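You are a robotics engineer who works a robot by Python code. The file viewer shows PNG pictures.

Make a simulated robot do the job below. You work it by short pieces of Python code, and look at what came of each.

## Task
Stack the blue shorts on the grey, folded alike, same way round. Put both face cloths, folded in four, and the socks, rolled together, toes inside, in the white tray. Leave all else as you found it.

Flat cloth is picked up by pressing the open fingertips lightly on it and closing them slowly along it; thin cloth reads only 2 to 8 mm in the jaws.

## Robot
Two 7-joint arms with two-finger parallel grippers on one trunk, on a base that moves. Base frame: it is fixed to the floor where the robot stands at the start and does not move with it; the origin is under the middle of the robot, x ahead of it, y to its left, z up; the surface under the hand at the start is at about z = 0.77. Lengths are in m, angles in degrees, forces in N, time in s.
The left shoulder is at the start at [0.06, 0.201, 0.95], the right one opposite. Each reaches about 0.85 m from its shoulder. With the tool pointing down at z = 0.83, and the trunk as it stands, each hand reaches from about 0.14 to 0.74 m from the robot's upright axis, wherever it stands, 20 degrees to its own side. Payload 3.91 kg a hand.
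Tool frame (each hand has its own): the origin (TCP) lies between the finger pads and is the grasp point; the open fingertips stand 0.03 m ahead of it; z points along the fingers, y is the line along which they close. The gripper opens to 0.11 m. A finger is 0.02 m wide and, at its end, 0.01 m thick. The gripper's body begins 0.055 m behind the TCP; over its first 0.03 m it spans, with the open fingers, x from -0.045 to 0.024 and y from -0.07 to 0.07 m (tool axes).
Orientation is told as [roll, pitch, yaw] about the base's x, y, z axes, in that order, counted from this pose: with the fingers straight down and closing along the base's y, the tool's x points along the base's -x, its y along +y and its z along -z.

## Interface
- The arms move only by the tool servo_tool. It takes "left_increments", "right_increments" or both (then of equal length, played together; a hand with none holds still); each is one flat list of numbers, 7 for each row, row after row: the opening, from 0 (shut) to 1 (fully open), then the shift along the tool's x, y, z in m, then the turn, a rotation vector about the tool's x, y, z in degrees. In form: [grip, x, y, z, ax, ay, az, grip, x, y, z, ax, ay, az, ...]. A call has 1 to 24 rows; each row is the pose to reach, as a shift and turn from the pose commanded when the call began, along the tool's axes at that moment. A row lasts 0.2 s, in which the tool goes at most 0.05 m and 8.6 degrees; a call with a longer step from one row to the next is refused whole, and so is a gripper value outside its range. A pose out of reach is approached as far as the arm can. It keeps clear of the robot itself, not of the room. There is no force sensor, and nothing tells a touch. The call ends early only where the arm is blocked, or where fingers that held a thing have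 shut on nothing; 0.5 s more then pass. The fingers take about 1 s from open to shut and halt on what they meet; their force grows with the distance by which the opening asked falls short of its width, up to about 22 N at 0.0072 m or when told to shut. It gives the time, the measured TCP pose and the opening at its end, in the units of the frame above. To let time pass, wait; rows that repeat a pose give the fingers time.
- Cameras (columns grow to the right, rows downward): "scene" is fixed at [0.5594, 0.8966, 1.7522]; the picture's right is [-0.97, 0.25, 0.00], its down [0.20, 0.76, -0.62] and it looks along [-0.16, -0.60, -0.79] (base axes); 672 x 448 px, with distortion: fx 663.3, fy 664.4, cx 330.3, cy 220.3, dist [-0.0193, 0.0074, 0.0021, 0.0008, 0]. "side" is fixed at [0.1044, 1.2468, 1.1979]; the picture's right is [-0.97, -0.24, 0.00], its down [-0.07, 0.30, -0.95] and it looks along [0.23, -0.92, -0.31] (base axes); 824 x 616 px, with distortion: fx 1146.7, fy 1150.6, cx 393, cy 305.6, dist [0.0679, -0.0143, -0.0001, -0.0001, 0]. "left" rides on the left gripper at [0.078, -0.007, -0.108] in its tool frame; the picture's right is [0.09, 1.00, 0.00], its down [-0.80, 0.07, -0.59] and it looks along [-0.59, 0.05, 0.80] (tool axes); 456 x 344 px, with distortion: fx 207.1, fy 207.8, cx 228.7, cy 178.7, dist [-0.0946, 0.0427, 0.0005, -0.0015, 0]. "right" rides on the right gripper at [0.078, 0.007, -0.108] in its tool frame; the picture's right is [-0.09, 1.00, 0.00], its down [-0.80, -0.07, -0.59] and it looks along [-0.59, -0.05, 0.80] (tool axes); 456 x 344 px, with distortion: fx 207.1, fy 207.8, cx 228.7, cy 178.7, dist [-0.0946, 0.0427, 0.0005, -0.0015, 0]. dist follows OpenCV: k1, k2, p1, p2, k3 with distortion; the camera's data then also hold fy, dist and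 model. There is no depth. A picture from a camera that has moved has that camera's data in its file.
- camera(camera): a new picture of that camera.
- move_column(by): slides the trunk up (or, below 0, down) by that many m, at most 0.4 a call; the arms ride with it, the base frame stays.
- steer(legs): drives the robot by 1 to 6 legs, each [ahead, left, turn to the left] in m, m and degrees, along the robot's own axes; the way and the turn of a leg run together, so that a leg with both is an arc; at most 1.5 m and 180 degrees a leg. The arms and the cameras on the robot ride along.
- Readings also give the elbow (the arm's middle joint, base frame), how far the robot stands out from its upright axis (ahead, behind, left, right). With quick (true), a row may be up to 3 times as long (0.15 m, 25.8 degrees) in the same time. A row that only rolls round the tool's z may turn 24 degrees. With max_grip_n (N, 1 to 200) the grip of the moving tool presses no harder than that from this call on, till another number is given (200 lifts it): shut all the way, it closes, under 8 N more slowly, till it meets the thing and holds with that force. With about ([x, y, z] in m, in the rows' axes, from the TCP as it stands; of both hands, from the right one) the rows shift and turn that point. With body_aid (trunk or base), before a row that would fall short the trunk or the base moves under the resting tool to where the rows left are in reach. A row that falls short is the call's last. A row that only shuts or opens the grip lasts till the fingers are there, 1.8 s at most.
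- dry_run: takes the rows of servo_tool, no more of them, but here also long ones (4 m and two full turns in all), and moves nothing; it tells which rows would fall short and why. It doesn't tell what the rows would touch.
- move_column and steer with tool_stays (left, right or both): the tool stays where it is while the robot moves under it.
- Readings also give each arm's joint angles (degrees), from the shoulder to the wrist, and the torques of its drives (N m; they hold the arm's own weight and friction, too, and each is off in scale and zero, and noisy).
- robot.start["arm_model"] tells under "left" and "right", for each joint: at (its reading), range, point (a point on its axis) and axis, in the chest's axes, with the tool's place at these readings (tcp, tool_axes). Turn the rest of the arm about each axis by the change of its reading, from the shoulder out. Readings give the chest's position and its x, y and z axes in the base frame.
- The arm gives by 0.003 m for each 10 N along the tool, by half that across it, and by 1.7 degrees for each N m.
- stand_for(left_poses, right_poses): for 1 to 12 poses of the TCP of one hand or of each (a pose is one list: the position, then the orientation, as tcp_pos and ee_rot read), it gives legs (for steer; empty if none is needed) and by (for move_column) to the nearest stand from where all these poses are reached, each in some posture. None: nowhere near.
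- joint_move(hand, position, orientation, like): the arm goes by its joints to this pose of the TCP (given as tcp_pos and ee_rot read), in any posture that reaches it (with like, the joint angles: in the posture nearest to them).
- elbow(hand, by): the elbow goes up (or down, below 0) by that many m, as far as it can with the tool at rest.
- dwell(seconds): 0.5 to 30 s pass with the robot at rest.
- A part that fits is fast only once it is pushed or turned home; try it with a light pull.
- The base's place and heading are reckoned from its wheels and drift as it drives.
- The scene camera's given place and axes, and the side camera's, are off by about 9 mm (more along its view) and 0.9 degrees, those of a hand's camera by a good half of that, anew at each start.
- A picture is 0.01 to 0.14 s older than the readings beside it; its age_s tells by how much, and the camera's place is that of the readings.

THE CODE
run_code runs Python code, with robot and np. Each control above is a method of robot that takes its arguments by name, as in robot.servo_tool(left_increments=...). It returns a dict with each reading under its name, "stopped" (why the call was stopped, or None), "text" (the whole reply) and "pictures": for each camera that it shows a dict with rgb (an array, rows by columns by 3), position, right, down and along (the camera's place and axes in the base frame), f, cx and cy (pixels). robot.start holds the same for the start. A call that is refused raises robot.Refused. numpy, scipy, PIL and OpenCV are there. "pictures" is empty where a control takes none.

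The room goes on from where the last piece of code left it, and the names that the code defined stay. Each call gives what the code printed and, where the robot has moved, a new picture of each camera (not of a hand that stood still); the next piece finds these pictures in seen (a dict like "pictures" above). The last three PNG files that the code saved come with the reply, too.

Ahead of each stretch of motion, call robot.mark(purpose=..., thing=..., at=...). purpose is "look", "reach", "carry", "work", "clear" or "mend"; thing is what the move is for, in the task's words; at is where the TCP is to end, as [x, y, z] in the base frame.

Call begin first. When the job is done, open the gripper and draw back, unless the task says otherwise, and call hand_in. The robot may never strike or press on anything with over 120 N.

Request:
begin()

```text
The code runs in /workdir/runs/start0.
clock: 0.0
left_tcp_pos: [0.379, 0.4452, 1.006]
left_ee_rot: [0.0, 0.1, 0.0]
left_width: 0.11
left_joint angles: [22.4, 5.8, -1.3, 85.4, -18.4, 81.0, -21.9]
left_joint torques: [-2.68, -9.3, 2.6, -6.84, 0.1, 0.11, 0.27]
left_elbow: [0.092, 0.329, 1.261]
right_tcp_pos: [0.4452, 0.0186, 0.9075]
right_ee_rot: [0.0, 0.0, 0.0]
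right_width: 0.11
right_joint angles: [-32.5, 39.0, 2.8, 87.2, -19.8, 66.8, 44.7]
right_joint torques: [-3.87, -12.36, 2.58, -6.06, 0.05, 0.11, -0.02]
right_elbow: [0.239, -0.184, 1.236]
trunk travel left (down, up): [-0.394, 0.196]
robot x, y, heading: [0.0015, 0.0023, 0.1]
stands out: [0.5, 0.29, 0.52, 0.3]
chest position: [0.0015, 0.001, 0.9494]
chest axes: [[1.0, 0.0, -0.0016], [0.0, 1.0, -0.001], [0.0016, 0.001, 1.0]]
at 0 s; pictures: scene, right, left, side
```

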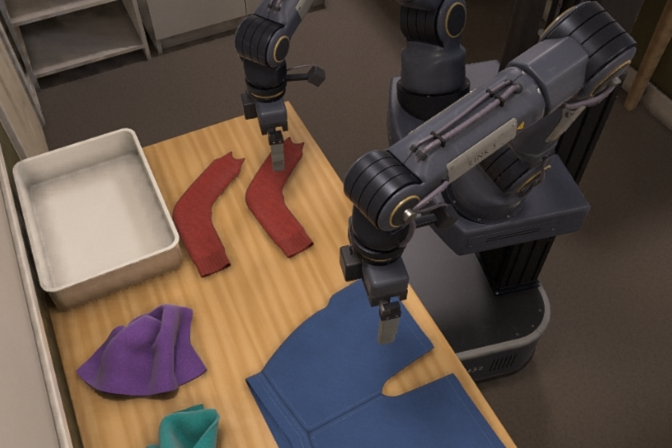

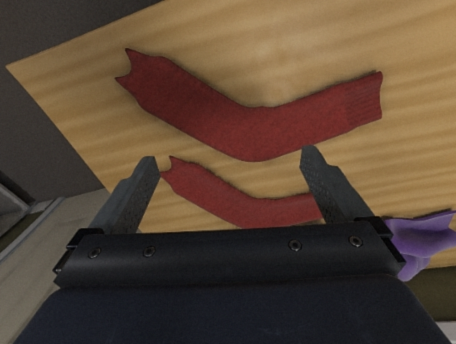

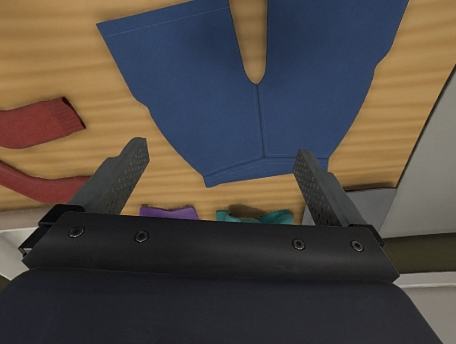

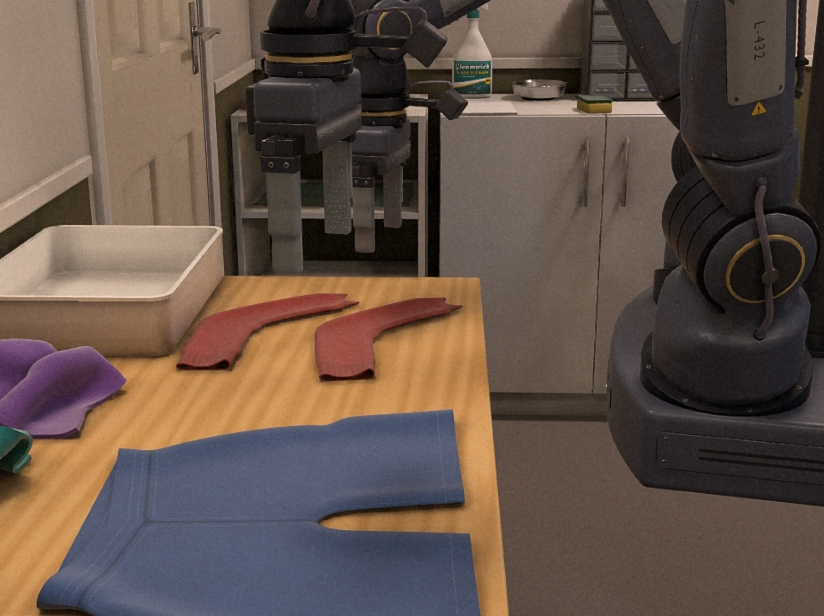

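```python
import os, json
from PIL import Image
print(os.getcwd(), os.listdir('.'))
st=robot.start
print(st.keys())
for k,v in st.items():
    if k not in('pictures','text'): print(k, v)
for k,p in st['pictures'].items():
    print(k,{a:(b if a!='rgb' else b.shape) for a,b in p.items()})
def up(p,name,s=3,box=None):
    im=Image.fromarray(p['rgb'] if isinstance(p,dict) else p)
    if box: im=im.crop(box)
    im=im.resize((int(im.width*s),int(im.height*s)),Image.LANCZOS); im.save(name)
up(st['pictures']['scene'],'a.png',2.3)
up(st['pictures']['left'],'b.png',3)
up(st['pictures']['right'],'c.png',3)
```

```text
/workdir/runs/start0 ['now.json', '.link', '.new', '.mark', '.shown', 'printed.txt', 'pics']
dict_keys(['stopped', 'text', 'clock', 'left_tcp_pos', 'left_ee_rot', 'left_width', 'left_joint angles', 'left_joint torques', 'left_elbow', 'right_tcp_pos', 'right_ee_rot', 'right_width', 'right_joint angles', 'right_joint torques', 'right_elbow', 'trunk travel left (down, up)', 'robot x, y, heading', 'stands out', 'chest position', 'chest axes', 'pictures', 'arm_model'])
stopped None
clock 0.0
left_tcp_pos [0.379, 0.4452, 1.006]
left_ee_rot [0.0, 0.1, 0.0]
left_width 0.11
left_joint angles [22.4, 5.8, -1.3, 85.4, -18.4, 81.0, -21.9]
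left_joint torques [-2.68, -9.3, 2.6, -6.84, 0.1, 0.11, 0.27]
left_elbow [0.092, 0.329, 1.261]
right_tcp_pos [0.4452, 0.0186, 0.9075]
right_ee_rot [0.0, 0.0, 0.0]
right_width 0.11
right_joint angles [-32.5, 39.0, 2.8, 87.2, -19.8, 66.8, 44.7]
right_joint torques [-3.87, -12.36, 2.58, -6.06, 0.05, 0.11, -0.02]
right_elbow [0.239, -0.184, 1.236]
trunk travel left (down, up) [-0.394, 0.196]
robot x, y, heading [0.0015, 0.0023, 0.1]
stands out [0.5, 0.29, 0.52, 0.3]
chest position [0.0015, 0.001, 0.9494]
chest axes [[1.0, 0.0, -0.0016], [0.0, 1.0, -0.001], [0.0016, 0.001, 1.0]]
arm_model {'left': {'at': [22.38, 5.79, -1.25, 85.37, -18.43, 81.0, -21.91], 'range': [[-129.0, 129.0], [-84.0, 118.0], [-147.0, 147.0], [2.0, 152.0], [-164.0, 164.0], [-115.0, 115.0], [-172.0, 172.0]], 'point': [[0.0587, 0.1454, -0.1507], [0.0585, 0.2004, 0.0005], [0.0678, 0.2386, 0.094], [0.0895, 0.3276, 0.3121], [0.181, 0.3645, 0.2967], [0.3754, 0.4429, 0.2639], [0.3755, 0.443, 0.1939]], 'axis': [[-0.0015, 0.3419, 0.9397], [-0.3802, 0.869, -0.3168], [-0.0918, -0.3763, -0.922], [-0.4002, 0.8617, -0.3119], [-0.9163, -0.3696, 0.1545], [-0.374, 0.9274, 0.0005], [-0.0017, -0.0012, 1.0]], 'slides': [False, False, False, False, False, False, False], 'tcp': [0.3757, 0.4432, 0.0589], 'tool_axes': [[-1.0, -0.0009, -0.0017], [-0.0009, 1.0, 0.0012], [0.0017, 0.0012, -1.0]]}, 'right': {'at': [-32.47, 38.95, 2.77, 87.24, -19.77, 66.84, 44.7], 'range': [[-129.0, 129.0], [-84.0, 118.0], [-147.0, 147.0], [2.0, 152.0], [-164.0, 164.0], [-115.0, 115.0], [-172.0, 172.0]], 'point': [[0.0587, -0.147, -0.151], [0.0585, -0.2024, 0.0001], [0.1121, -0.1974, 0.086], [0.2373, -0.1856, 0.2865], [0.3026, -0.121, 0.2475], [0.4416, 0.0164, 0.1648], [0.4418, 0.0165, 0.0948]], 'axis': [[0.0015, 0.3439, -0.939], [-0.5374, 0.7922, 0.2892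], [0.529, 0.0496, 0.8472], [-0.5686, 0.7618, 0.3105], [0.6548, 0.6475, -0.3899], [-0.7035, 0.7107, -0.001], [0.0034, 0.0019, -1.0]], 'slides': [False, False, False, False, False, False, False], 'tcp': [0.4423, 0.0168, -0.0402], 'tool_axes': [[-1.0, 0.0, -0.0034], [-0.0001, 1.0, 0.0019], [0.0034, 0.0019, -1.0]]}}
scene {'position': array([0.5594, 0.8966, 1.7522]), 'right': array([-0.9677,  0.2519,  0.    ]), 'down': array([ 0.198 ,  0.7606, -0.6183]), 'along': array([-0.1558, -0.5984, -0.7859]), 'f': 663.3, 'cx': 330.3, 'cy': 220.3, 'fy': 664.4, 'dist': array([-0.0193,  0.0074,  0.0021,  0.0008,  0.    ]), 'model': 'radial', 'age_s': 0.024, 'rgb': (448, 672, 3)}
right {'position': array([0.3683, 0.0255, 1.0157]), 'right': array([ 8.840e-02,  9.961e-01, -2.000e-04]), 'down': array([ 0.8011, -0.071 ,  0.5943]), 'along': array([ 0.592 , -0.0528, -0.8042]), 'f': 207.1, 'cx': 228.7, 'cy': 178.7, 'fy': 207.8, 'dist': array([-0.0946,  0.0427,  0.0005, -0.0015,  0.    ]), 'model': 'radial', 'age_s': 0.048, 'rgb': (344, 456, 3)}
left {'position': array([0.3017, 0.438 , 1.1139]), 'right': array([-8.830e-02,  9.961e-01, -7.000e-04]), 'down': array([0.8021, 0.0716, 0.593 ]), 'along': array([ 0.5908,  0.0518, -0.8052]), 'f': 207.1, 'cx': 228.7, 'cy': 178.7, 'fy': 207.8, 'dist': array([-0.0946,  0.0427,  0.0005, -0.0015,  0.    ]), 'model': 'radial', 'age_s': 0.027, 'rgb': (344, 456, 3)}
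side {'position': array([0.1044, 1.2468, 1.1979]), 'right': array([-0.9701, -0.2425,  0.    ]), 'down': array([-0.0747,  0.2988, -0.9514]), 'along': array([ 0.2308, -0.923 , -0.308 ]), 'f': 1146.7, 'cx': 393.0, 'cy': 305.6, 'fy': 1150.6, 'dist': array([ 0.0679, -0.0143, -0.0001, -0.0001,  0.    ]), 'model': 'radial', 'age_s': 0.033, 'rgb': (616, 824, 3)}
at 0 s; pictures: a.png, b.png, c.png
```

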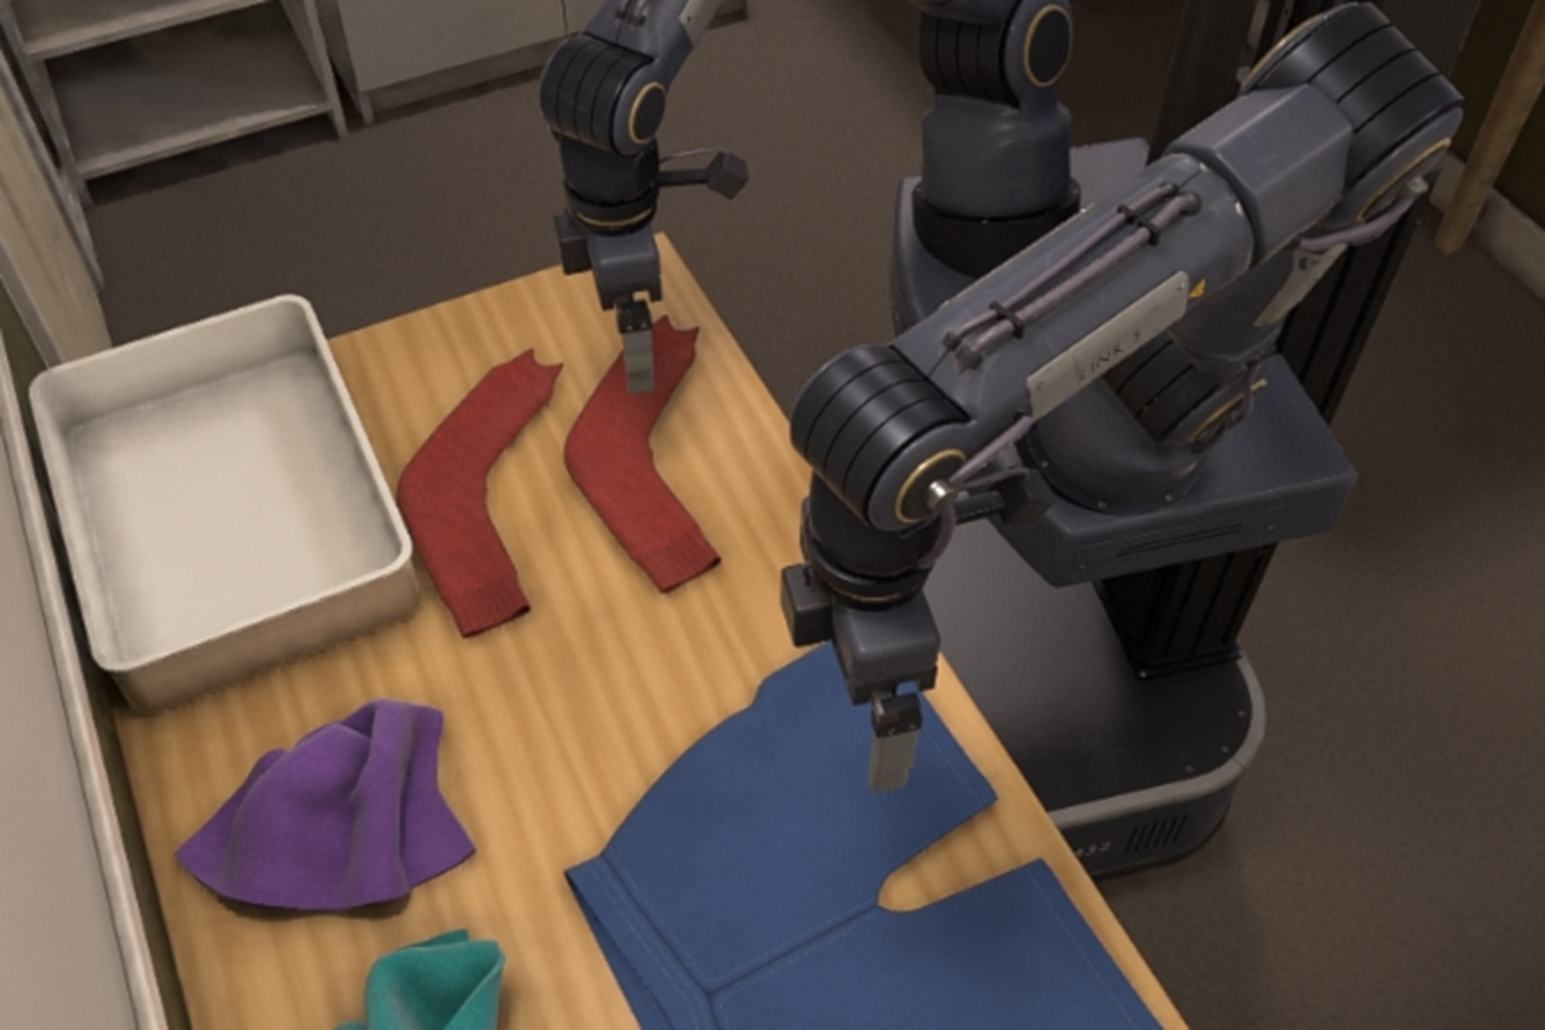

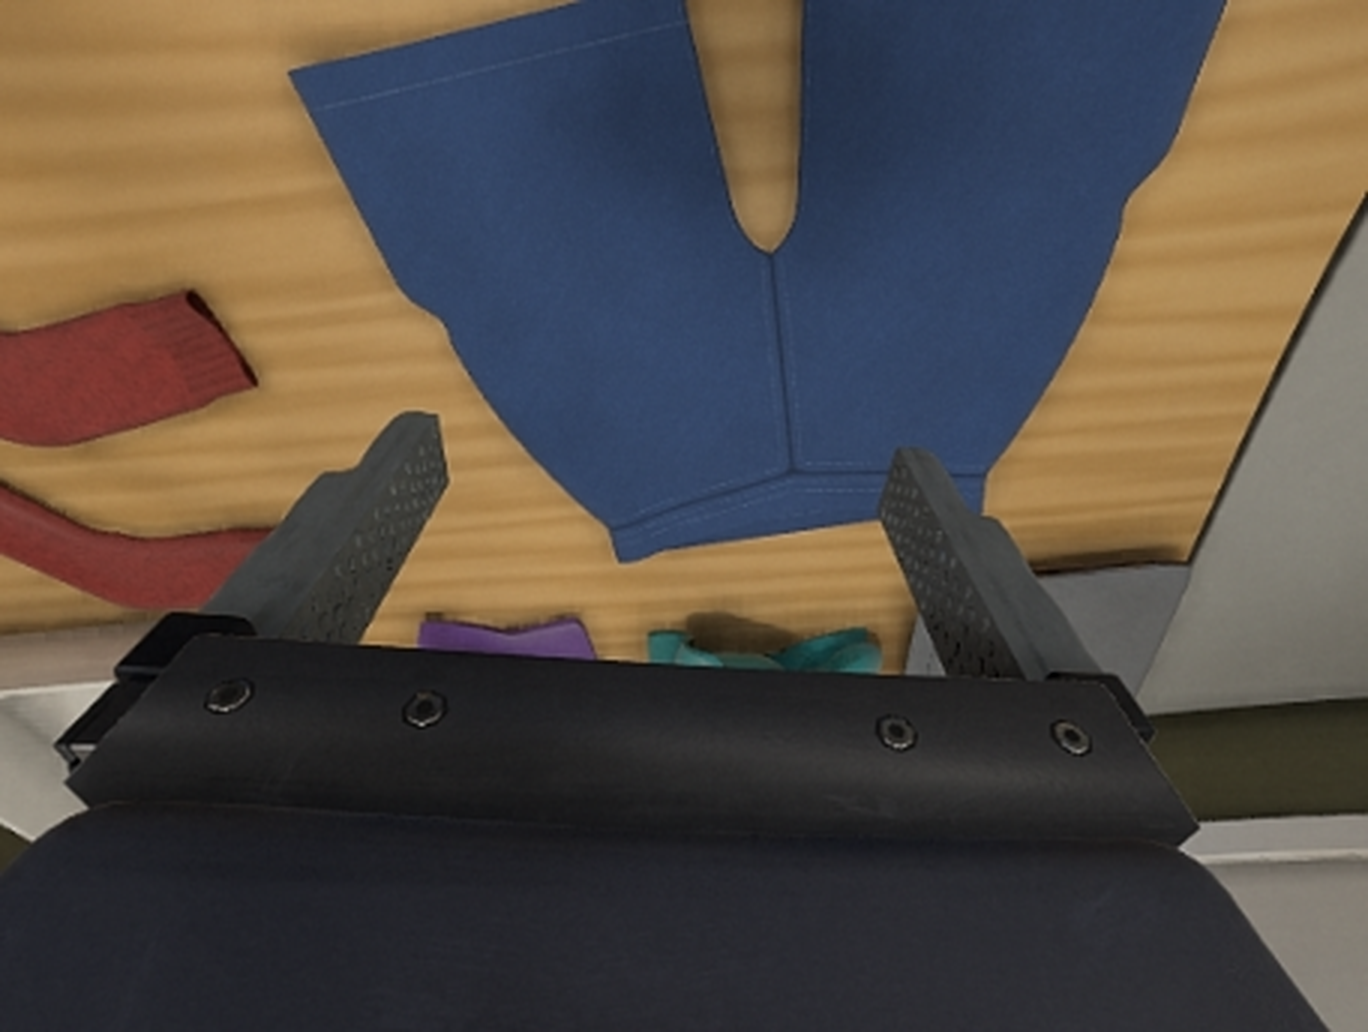

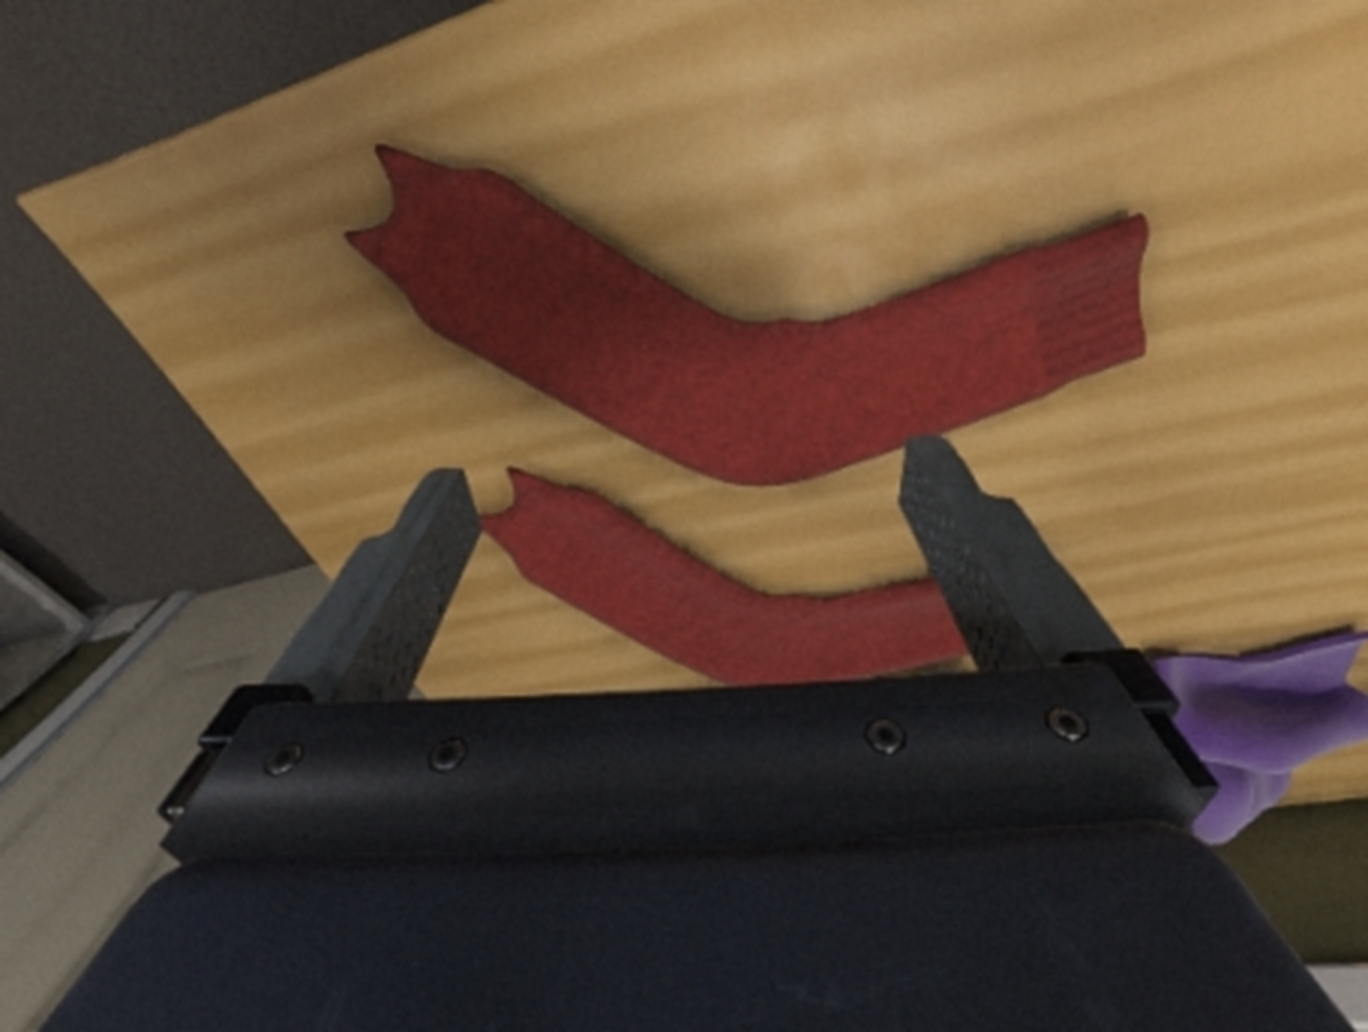

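```python
import cv2
from scipy.spatial.transform import Rotation as Rot
def cam_R(p): return np.array([p['right'],p['down'],p['along']],float)
def cam_K(p): return np.array([[p['f'],0,p['cx']],[0,p.get('fy',p['f']),p['cy']],[0,0,1.]])
def proj(p,X):
    X=np.atleast_2d(np.array(X,float)); c=(X-p['position'])@cam_R(p).T
    z=c[:,2]; x=c[:,0]/z; y=c[:,1]/z; k1,k2,p1,p2,k3=p['dist']; r2=x*x+y*y
    d=1+k1*r2+k2*r2**2+k3*r2**3
    u=p['f']*(x*d+2*p1*x*y+p2*(r2+2*x*x))+p['cx']; v=p['fy']*(y*d+p1*(r2+2*y*y)+2*p2*x*y)+p['cy']
    bad=(z<=0.01)|(r2>3.0); u[bad]=-1e4; v[bad]=-1e4
    return np.stack([u,v],1)
def ray(p,uv):
    uv=np.array(uv,float).reshape(-1,1,2)
    n=cv2.undistortPointsIter(uv,cam_K(p),np.array(p['dist'],float),None,None,(3,50,1e-9)).reshape(-1,2)
    d=np.c_[n,np.ones(len(n))]@cam_R(p); return d/np.linalg.norm(d,axis=1,keepdims=True)
def back(p,uv,z=0.77):
    d=ray(p,uv); t=(z-p['position'][2])/d[:,2]; return p['position']+d*t[:,None]
def tri(obs):
    A=np.zeros((3,3));b=np.zeros(3)
    for p,uv in obs:
        d=ray(p,uv)[0]; M=np.eye(3)-np.outer(d,d); A+=M; b+=M@p['position']
    X=np.linalg.solve(A,b)
    return X,[float(np.linalg.norm(np.cross(ray(p,uv)[0],X-p['position']))) for p,uv in obs]
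def ortho(p,xr=(0.15,1.0),yr=(-0.35,1.05),z=0.77,res=0.001,grid=0.05,name=None,marks=None):
    # picture up = +x, picture left = +y
    xs=np.arange(xr[1],xr[0],-res); ys=np.arange(yr[1],yr[0],-res)
    Y,X=np.meshgrid(ys,xs); P=np.stack([X.ravel(),Y.ravel(),np.full(X.size,z)],1)
    uv=proj(p,P).reshape(X.shape+(2,)).astype(np.float32)
    im=cv2.remap(np.ascontiguousarray(p['rgb']),uv[...,0],uv[...,1],cv2.INTER_CUBIC)
    if grid:
        ov=im.copy()
        for x in np.arange(np.ceil(xr[0]/grid)*grid,xr[1],grid):
            r=int(round((xr[1]-x)/res)); cv2.line(ov,(0,r),(im.shape[1],r),(255,255,255),1)
        for y in np.arange(np.ceil(yr[0]/grid)*grid,yr[1],grid):
            c=int(round((yr[1]-y)/res)); cv2.line(ov,(c,0),(c,im.shape[0]),(255,255,255),1)
        im=cv2.addWeighted(ov,0.25,im,0.75,0)
        for x in np.arange(np.ceil(xr[0]/grid)*grid,xr[1],grid):
            r=int(round((xr[1]-x)/res)); cv2.putText(im,'%.2f'%x,(0,r-2),0,0.45,(255,255,0),1)
        for y in np.arange(np.ceil(yr[0]/grid)*grid,yr[1],grid):
            c=int(round((yr[1]-y)/res)); cv2.putText(im,'%.2f'%y,(c-16,12),0,0.42,(255,255,0),1)
    if marks is not None:
        for m in marks:
            cv2.drawMarker(im,(int(round((yr[1]-m[1])/res)),int(round((xr[1]-m[0])/res))),(0,255,0),cv2.MARKER_CROSS,12,1)
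    if name: Image.fromarray(im).save(name)
    return im
P0=st['pictures']
ortho(P0['scene'],name='a.png'); ortho(P0['left'],name='b.png'); ortho(P0['side'],name='c.png');
```

```text
at 0 s; pictures: a.png, b.png, c.png
```

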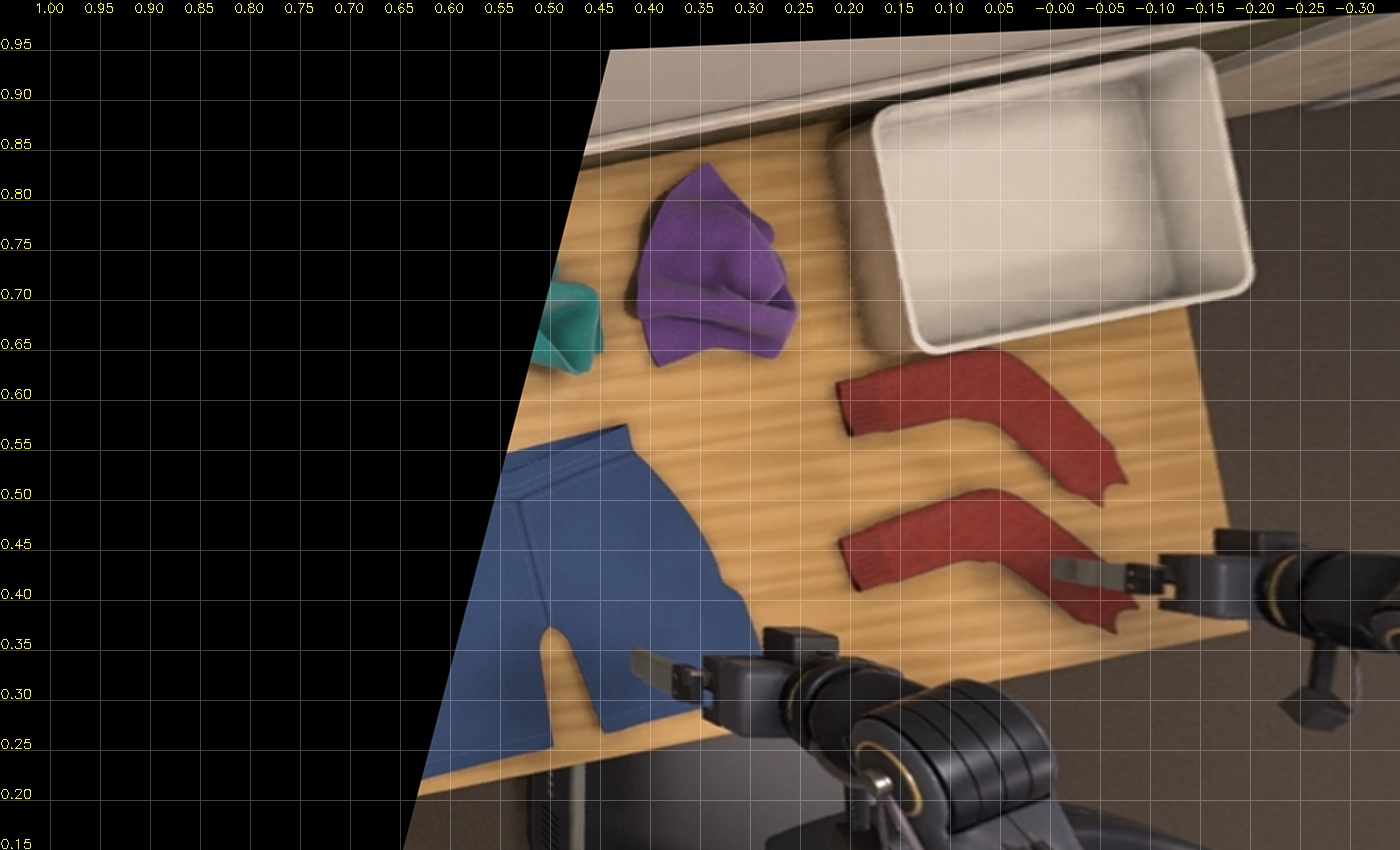

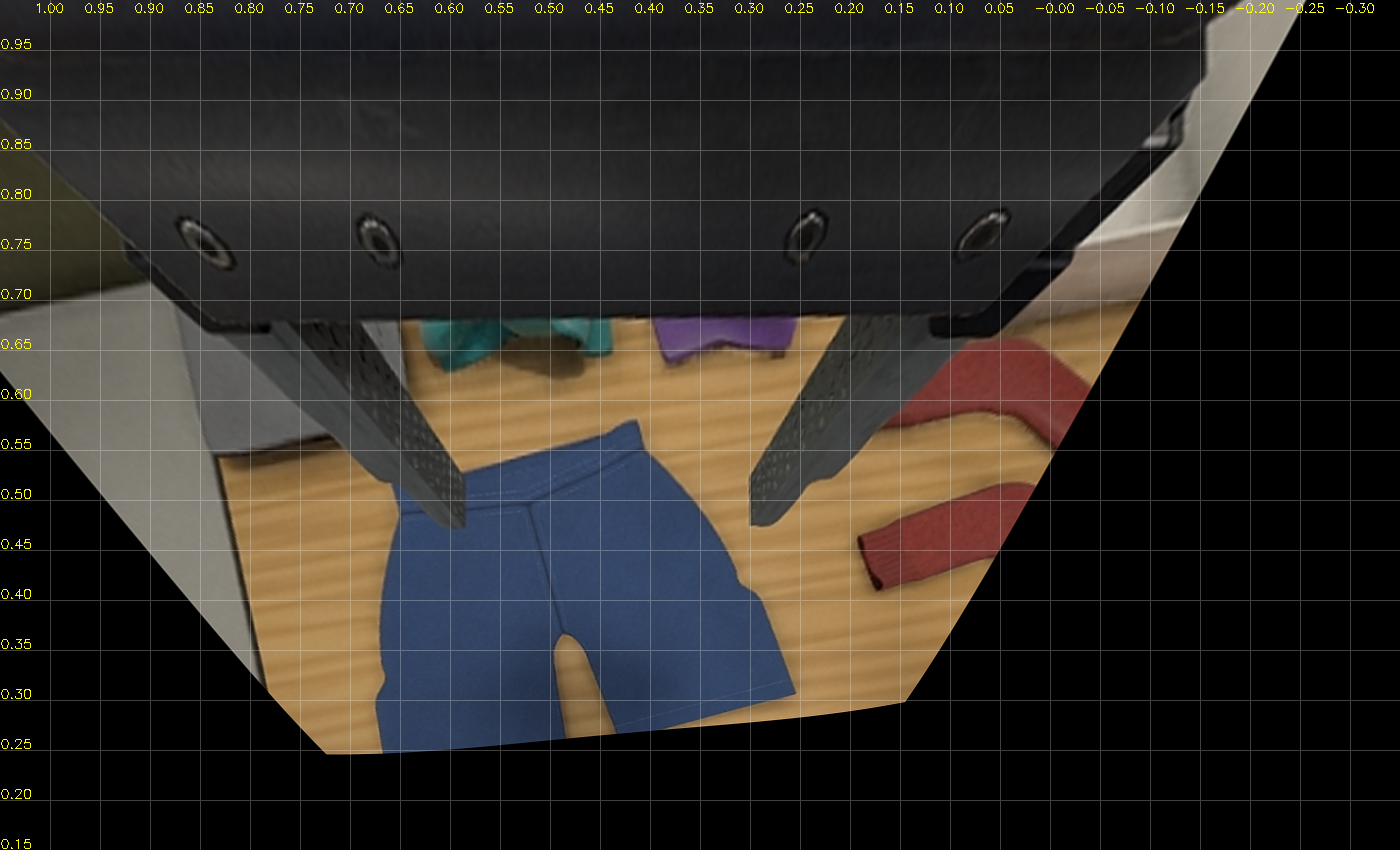

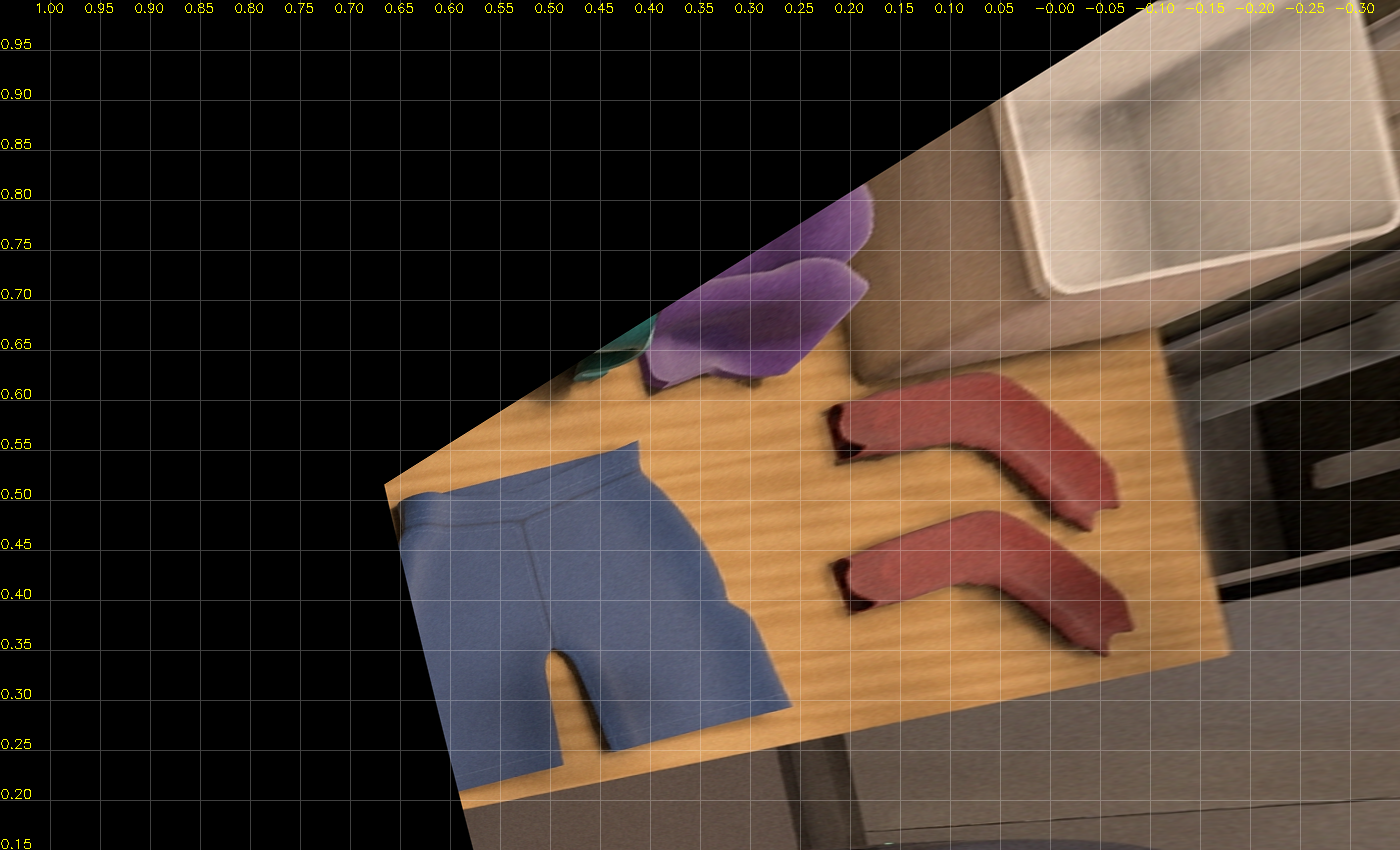

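```python
ortho(P0['scene'],xr=(-0.6,0.7),yr=(-0.6,1.0),z=0.0,res=0.0015,grid=0.1,name='a.png')
up(P0['scene'],'b.png',4,(360,120,640,420))
up(P0['side'],'c.png',2)
```

```text
at 0 s; pictures: a.png, b.png, c.png
```

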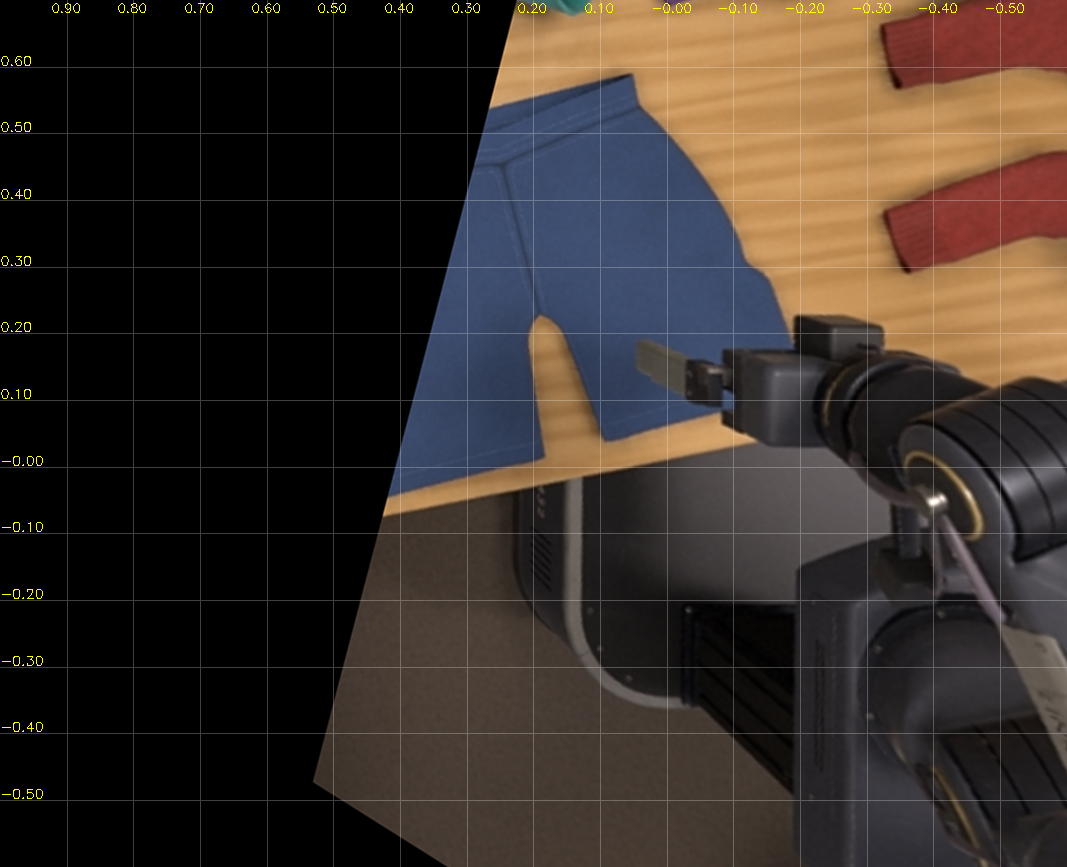

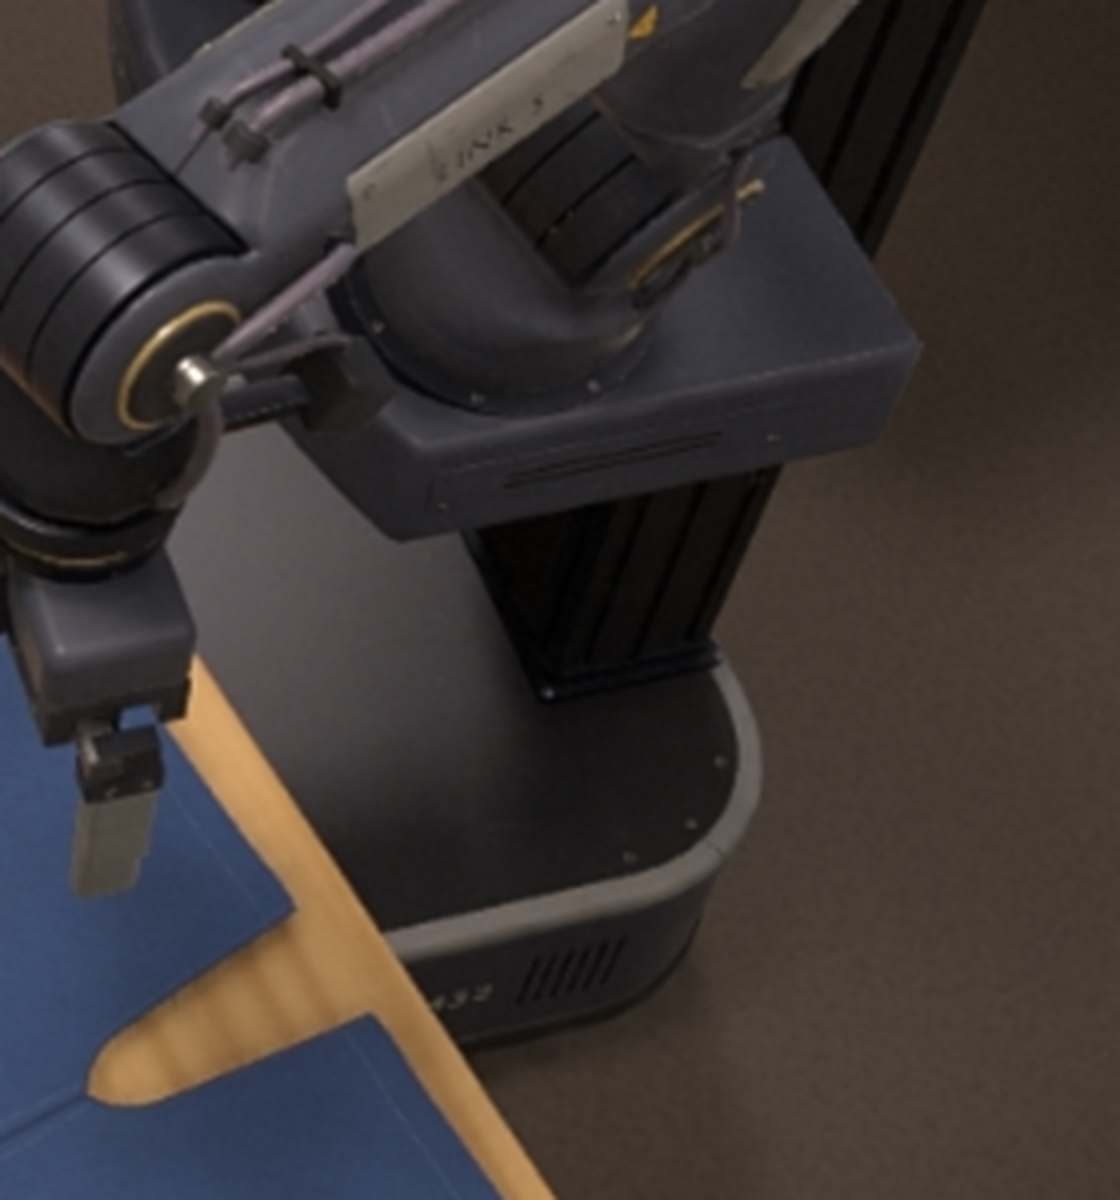

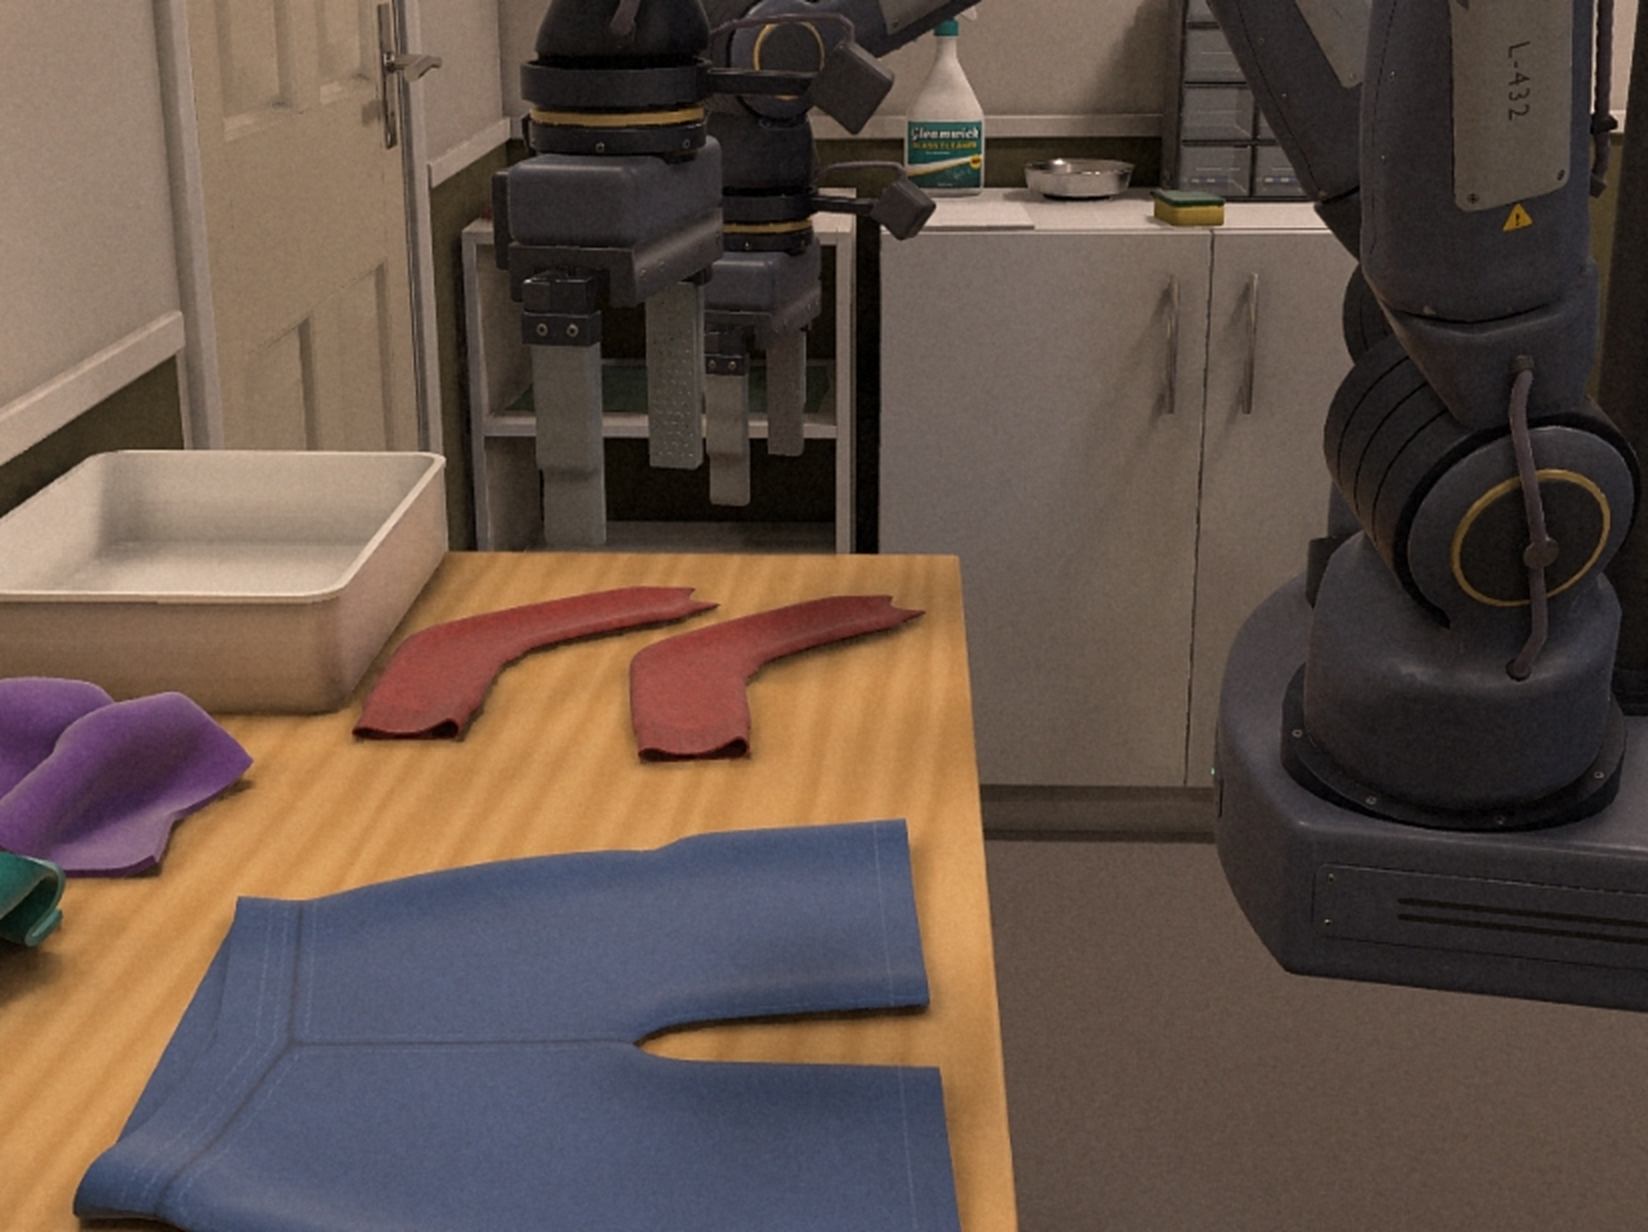

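```python
from scipy.optimize import least_squares
def S(xy,s): return ((xy[0]+.5)/s-.5,(xy[1]+.5)/s-.5)
R0=np.array([[-1,0,0],[0,1,0],[0,0,-1.]])
def toolR(rpy): return Rot.from_euler('xyz',rpy,degrees=True).as_matrix()@R0
def rpy_of(R): return Rot.from_matrix(R@R0.T).as_euler('xyz',degrees=True)
CAL={k:np.zeros(6) for k in ('scene','side','left','right')}
def corr(p,c):
    q=dict(p); R=cam_R(p); q['position']=np.array(p['position'])+c[:3]@R
    R2=Rot.from_rotvec(c[3:]).as_matrix().T@R
    q['right'],q['down'],q['along']=R2; return q
OBS=[]  # (camname,pic,ptname,uv,sigma)
def add(cam,pic,s,d,sig=0.7):
    for k,v in d.items(): OBS.append((cam,pic,k,S(v,s),sig))
add('scene',P0['scene'],2.3,dict(C=(663,232),Bf=(532,349),Bn=(563,365),Af=(665,316),An=(699,328),Acf=(668,592),Acn=(720,561),WR=(566,873),HRi=(997,797),HLi=(1042,858),J=(710,993),CR=(879,903),LL=(888,790),RL=(641,392)))
add('side',P0['side'],2,dict(C=(959,555),An=(924,612),Af=(892,596),Bn=(718,605),Bf=(694,588),WR=(239,896),HRo=(905,819),HRi=(929,1004),HLi=(940,1067),J=(291,1044),CR=(636,1044),LL=(576,546),LRi=(675,468),RL=(730,505),RRi=(787,455),Acf=(639,754),Acn=(749,748)),1.0)
add('left',P0['left'],3,dict(HRo=(289,72),WR=(620,562),J=(793,471),CR=(772,254),Acn=(192,291),Acf=(257,385),LRa=(437,413),LRb=(448,482),LLa=(897,448),LLb=(878,517)))
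add('right',P0['right'],3,dict(C=(17,199),An=(378,145),Af=(345,234),Bn=(510,466),Bf=(482,518),Acn=(1143,213),Acf=(1145,354),RRa=(464,468),RRb=(480,530),RLa=(907,437),RLb=(898,502)))
FIX={}
for h,c in (('left','L'),('right','R')):
    p=np.array(st[h+'_tcp_pos']); R=toolR(st[h+'_ee_rot'])
    FIX[c+'L']=p+R@[0,0.064,0.03]; FIX[c+'Ri']=p+R@[0,-0.055,0.03]
    for s,y in (('L',.055),('R',-.055)):
        FIX[c+s+'a']=p+R@[0.0095,y,0.029]; FIX[c+s+'b']=p+R@[-0.0095,y,0.029]
ZP={'C':(0,0.0005),'HRo':(0.004,0.003),'HLi':(0.004,0.003),'HRi':(0.004,0.003),'WR':(0.004,0.003),'An':(0.003,0.003),'Bn':(0.003,0.003)}
def ba(verbose=True):
    names=sorted({o[2] for o in OBS}); cams=list(CAL)
    x0=[np.zeros(24),[0.77]]
    for n in names:
        if n in FIX: x0.append(FIX[n])
        else:
            o=[o for o in OBS if o[2]==n][0]; x0.append(back(o[1],o[3],0.775)[0])
    x0=np.concatenate(x0)
    def f(x):
        r=[]; cs={c:x[6*i:6*i+6] for i,c in enumerate(cams)}; pts={n:x[25+3*i:28+3*i] for i,n in enumerate(names)}
        for c,pic,n,uv,sg in OBS: r.append((proj(corr(pic,cs[c]),pts[n])[0]-uv)/sg)
        for c in cams:
            k=1 if c in('scene','side') else .55
            r.append(cs[c][:3]/(np.array([.005,.005,.008])*k)); r.append(cs[c][3:]/(np.radians(.6)*k))
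        for n in names:
            if n in FIX: r.append((pts[n]-FIX[n])/0.001)
            if n in ZP: r.append([(pts[n][2]-x[24]-ZP[n][0])/ZP[n][1]])
        r.append([(x[24]-0.77)/0.005])
        return np.concatenate(r)
    s=least_squares(f,x0,loss='soft_l1',x_scale=0.01); x=s.x
    for i,c in enumerate(cams): CAL[c]=x[6*i:6*i+6]; print(c,np.round(x[6*i:6*i+3]*1000,1),np.round(np.degrees(x[6*i+3:6*i+6]),2))
    cov=np.linalg.inv(s.jac.T@s.jac)
    print('z0',x[24],np.sqrt(cov[24,24]),'cost',s.cost)
    pts={n:x[25+3*i:28+3*i] for i,n in enumerate(names)}
    if verbose:
        for n in names: print(n,np.round(pts[n],4),[(o[0],np.round(proj(corr(o[1],CAL[o[0]]),pts[n])[0]-o[3],1).tolist()) for o in OBS if o[2]==n])
    return pts
PT=ba()
```

```text
scene [ 4.5 -8.1 -5.5] [ 0.16 -0.22 -0.63]
side [-4.3  0.2 -0.4] [ 0.48 -0.59 -0.38]
left [ 5.  -0.9  3.6] [ 0.09 -0.12 -0.03]
right [ 0.8 -5.8 -1.1] [ 0.16  0.06 -0.4 ]
z0 0.7726092212845814 0.001767950442667781 cost 19.885133993480203
Acf [0.4594 0.2036 0.7763] [('scene', [-3.0, 0.2]), ('side', [0.1, -0.5]), ('left', [0.1, -0.1]), ('right', [0.0, -0.4])]
Acn [0.4072 0.1847 0.7769] [('scene', [0.1, -0.2]), ('side', [-0.8, 0.3]), ('left', [-0.2, -0.1]), ('right', [0.1, -0.1])]
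Af [ 0.3926 -0.1003  0.7751] [('scene', [0.3, -0.5]), ('side', [0.1, 0.3]), ('right', [0.1, 0.2])]
An [ 0.3668 -0.0786  0.774 ] [('scene', [-0.3, -0.3]), ('side', [0.9, -0.2]), ('right', [0.2, 0.1])]
Bf [ 0.5179 -0.0835  0.7761] [('scene', [0.3, 0.7]), ('side', [-0.3, -0.3]), ('right', [-0.3, 0.0])]
Bn [ 0.4944 -0.0641  0.7721] [('scene', [-0.2, -0.3]), ('side', [1.2, 0.1]), ('right', [0.3, 0.3])]
C [ 0.3721 -0.2129  0.7726] [('scene', [-0.0, 0.5]), ('side', [-0.7, -0.0]), ('right', [-0.2, -0.1])]
CR [0.3662 0.4914 0.7726] [('scene', [0.1, 0.2]), ('side', [-0.4, -0.2]), ('left', [-0.2, -0.4])]
HLi [0.2473 0.4885 0.7777] [('scene', [0.0, -0.1]), ('side', [-0.1, 0.2])]
HRi [0.2618 0.4359 0.776 ] [('scene', [-0.1, 0.1]), ('side', [0.1, -0.1])]
HRo [0.3071 0.2675 0.7818] [('side', [0.0, 0.4]), ('left', [-0.1, 0.0])]
J [0.4934 0.5256 0.773 ] [('scene', [-0.2, 0.6]), ('side', [0.8, -0.1]), ('left', [-0.1, 0.4])]
LL [0.3793 0.5093 0.9756] [('scene', [0.6, -0.4]), ('side', [-0.4, -0.0])]
LLa [0.3691 0.5001 0.9768] [('left', [0.0, 0.1])]
LLb [0.3888 0.5004 0.9773] [('left', [-0.1, -0.2])]
LRa [0.3693 0.3896 0.9772] [('left', [0.2, 0.0])]
LRb [0.3884 0.3897 0.9771] [('left', [0.2, 0.0])]
LRi [0.3792 0.3903 0.9758] [('side', [0.3, -0.2])]
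RL [0.4454 0.0826 0.8774] [('scene', [0.2, 0.1]), ('side', [0.1, -0.2])]
RLa [0.4358 0.0739 0.8786] [('right', [-0.1, -0.0])]
RLb [0.4547 0.0738 0.8786] [('right', [-0.1, -0.0])]
RRa [ 0.4357 -0.0361  0.8784] [('right', [-0.1, 0.0])]
RRb [ 0.4546 -0.037   0.8787] [('right', [0.2, -0.0])]
RRi [ 0.4449 -0.0365  0.8775] [('side', [-0.3, 0.0])]
WR [0.5708 0.42   0.7787] [('scene', [0.1, -0.5]), ('side', [-0.2, 0.6]), ('left', [0.1, 0.2])]
at 0 s; pictures: none, as the robot has not moved
```

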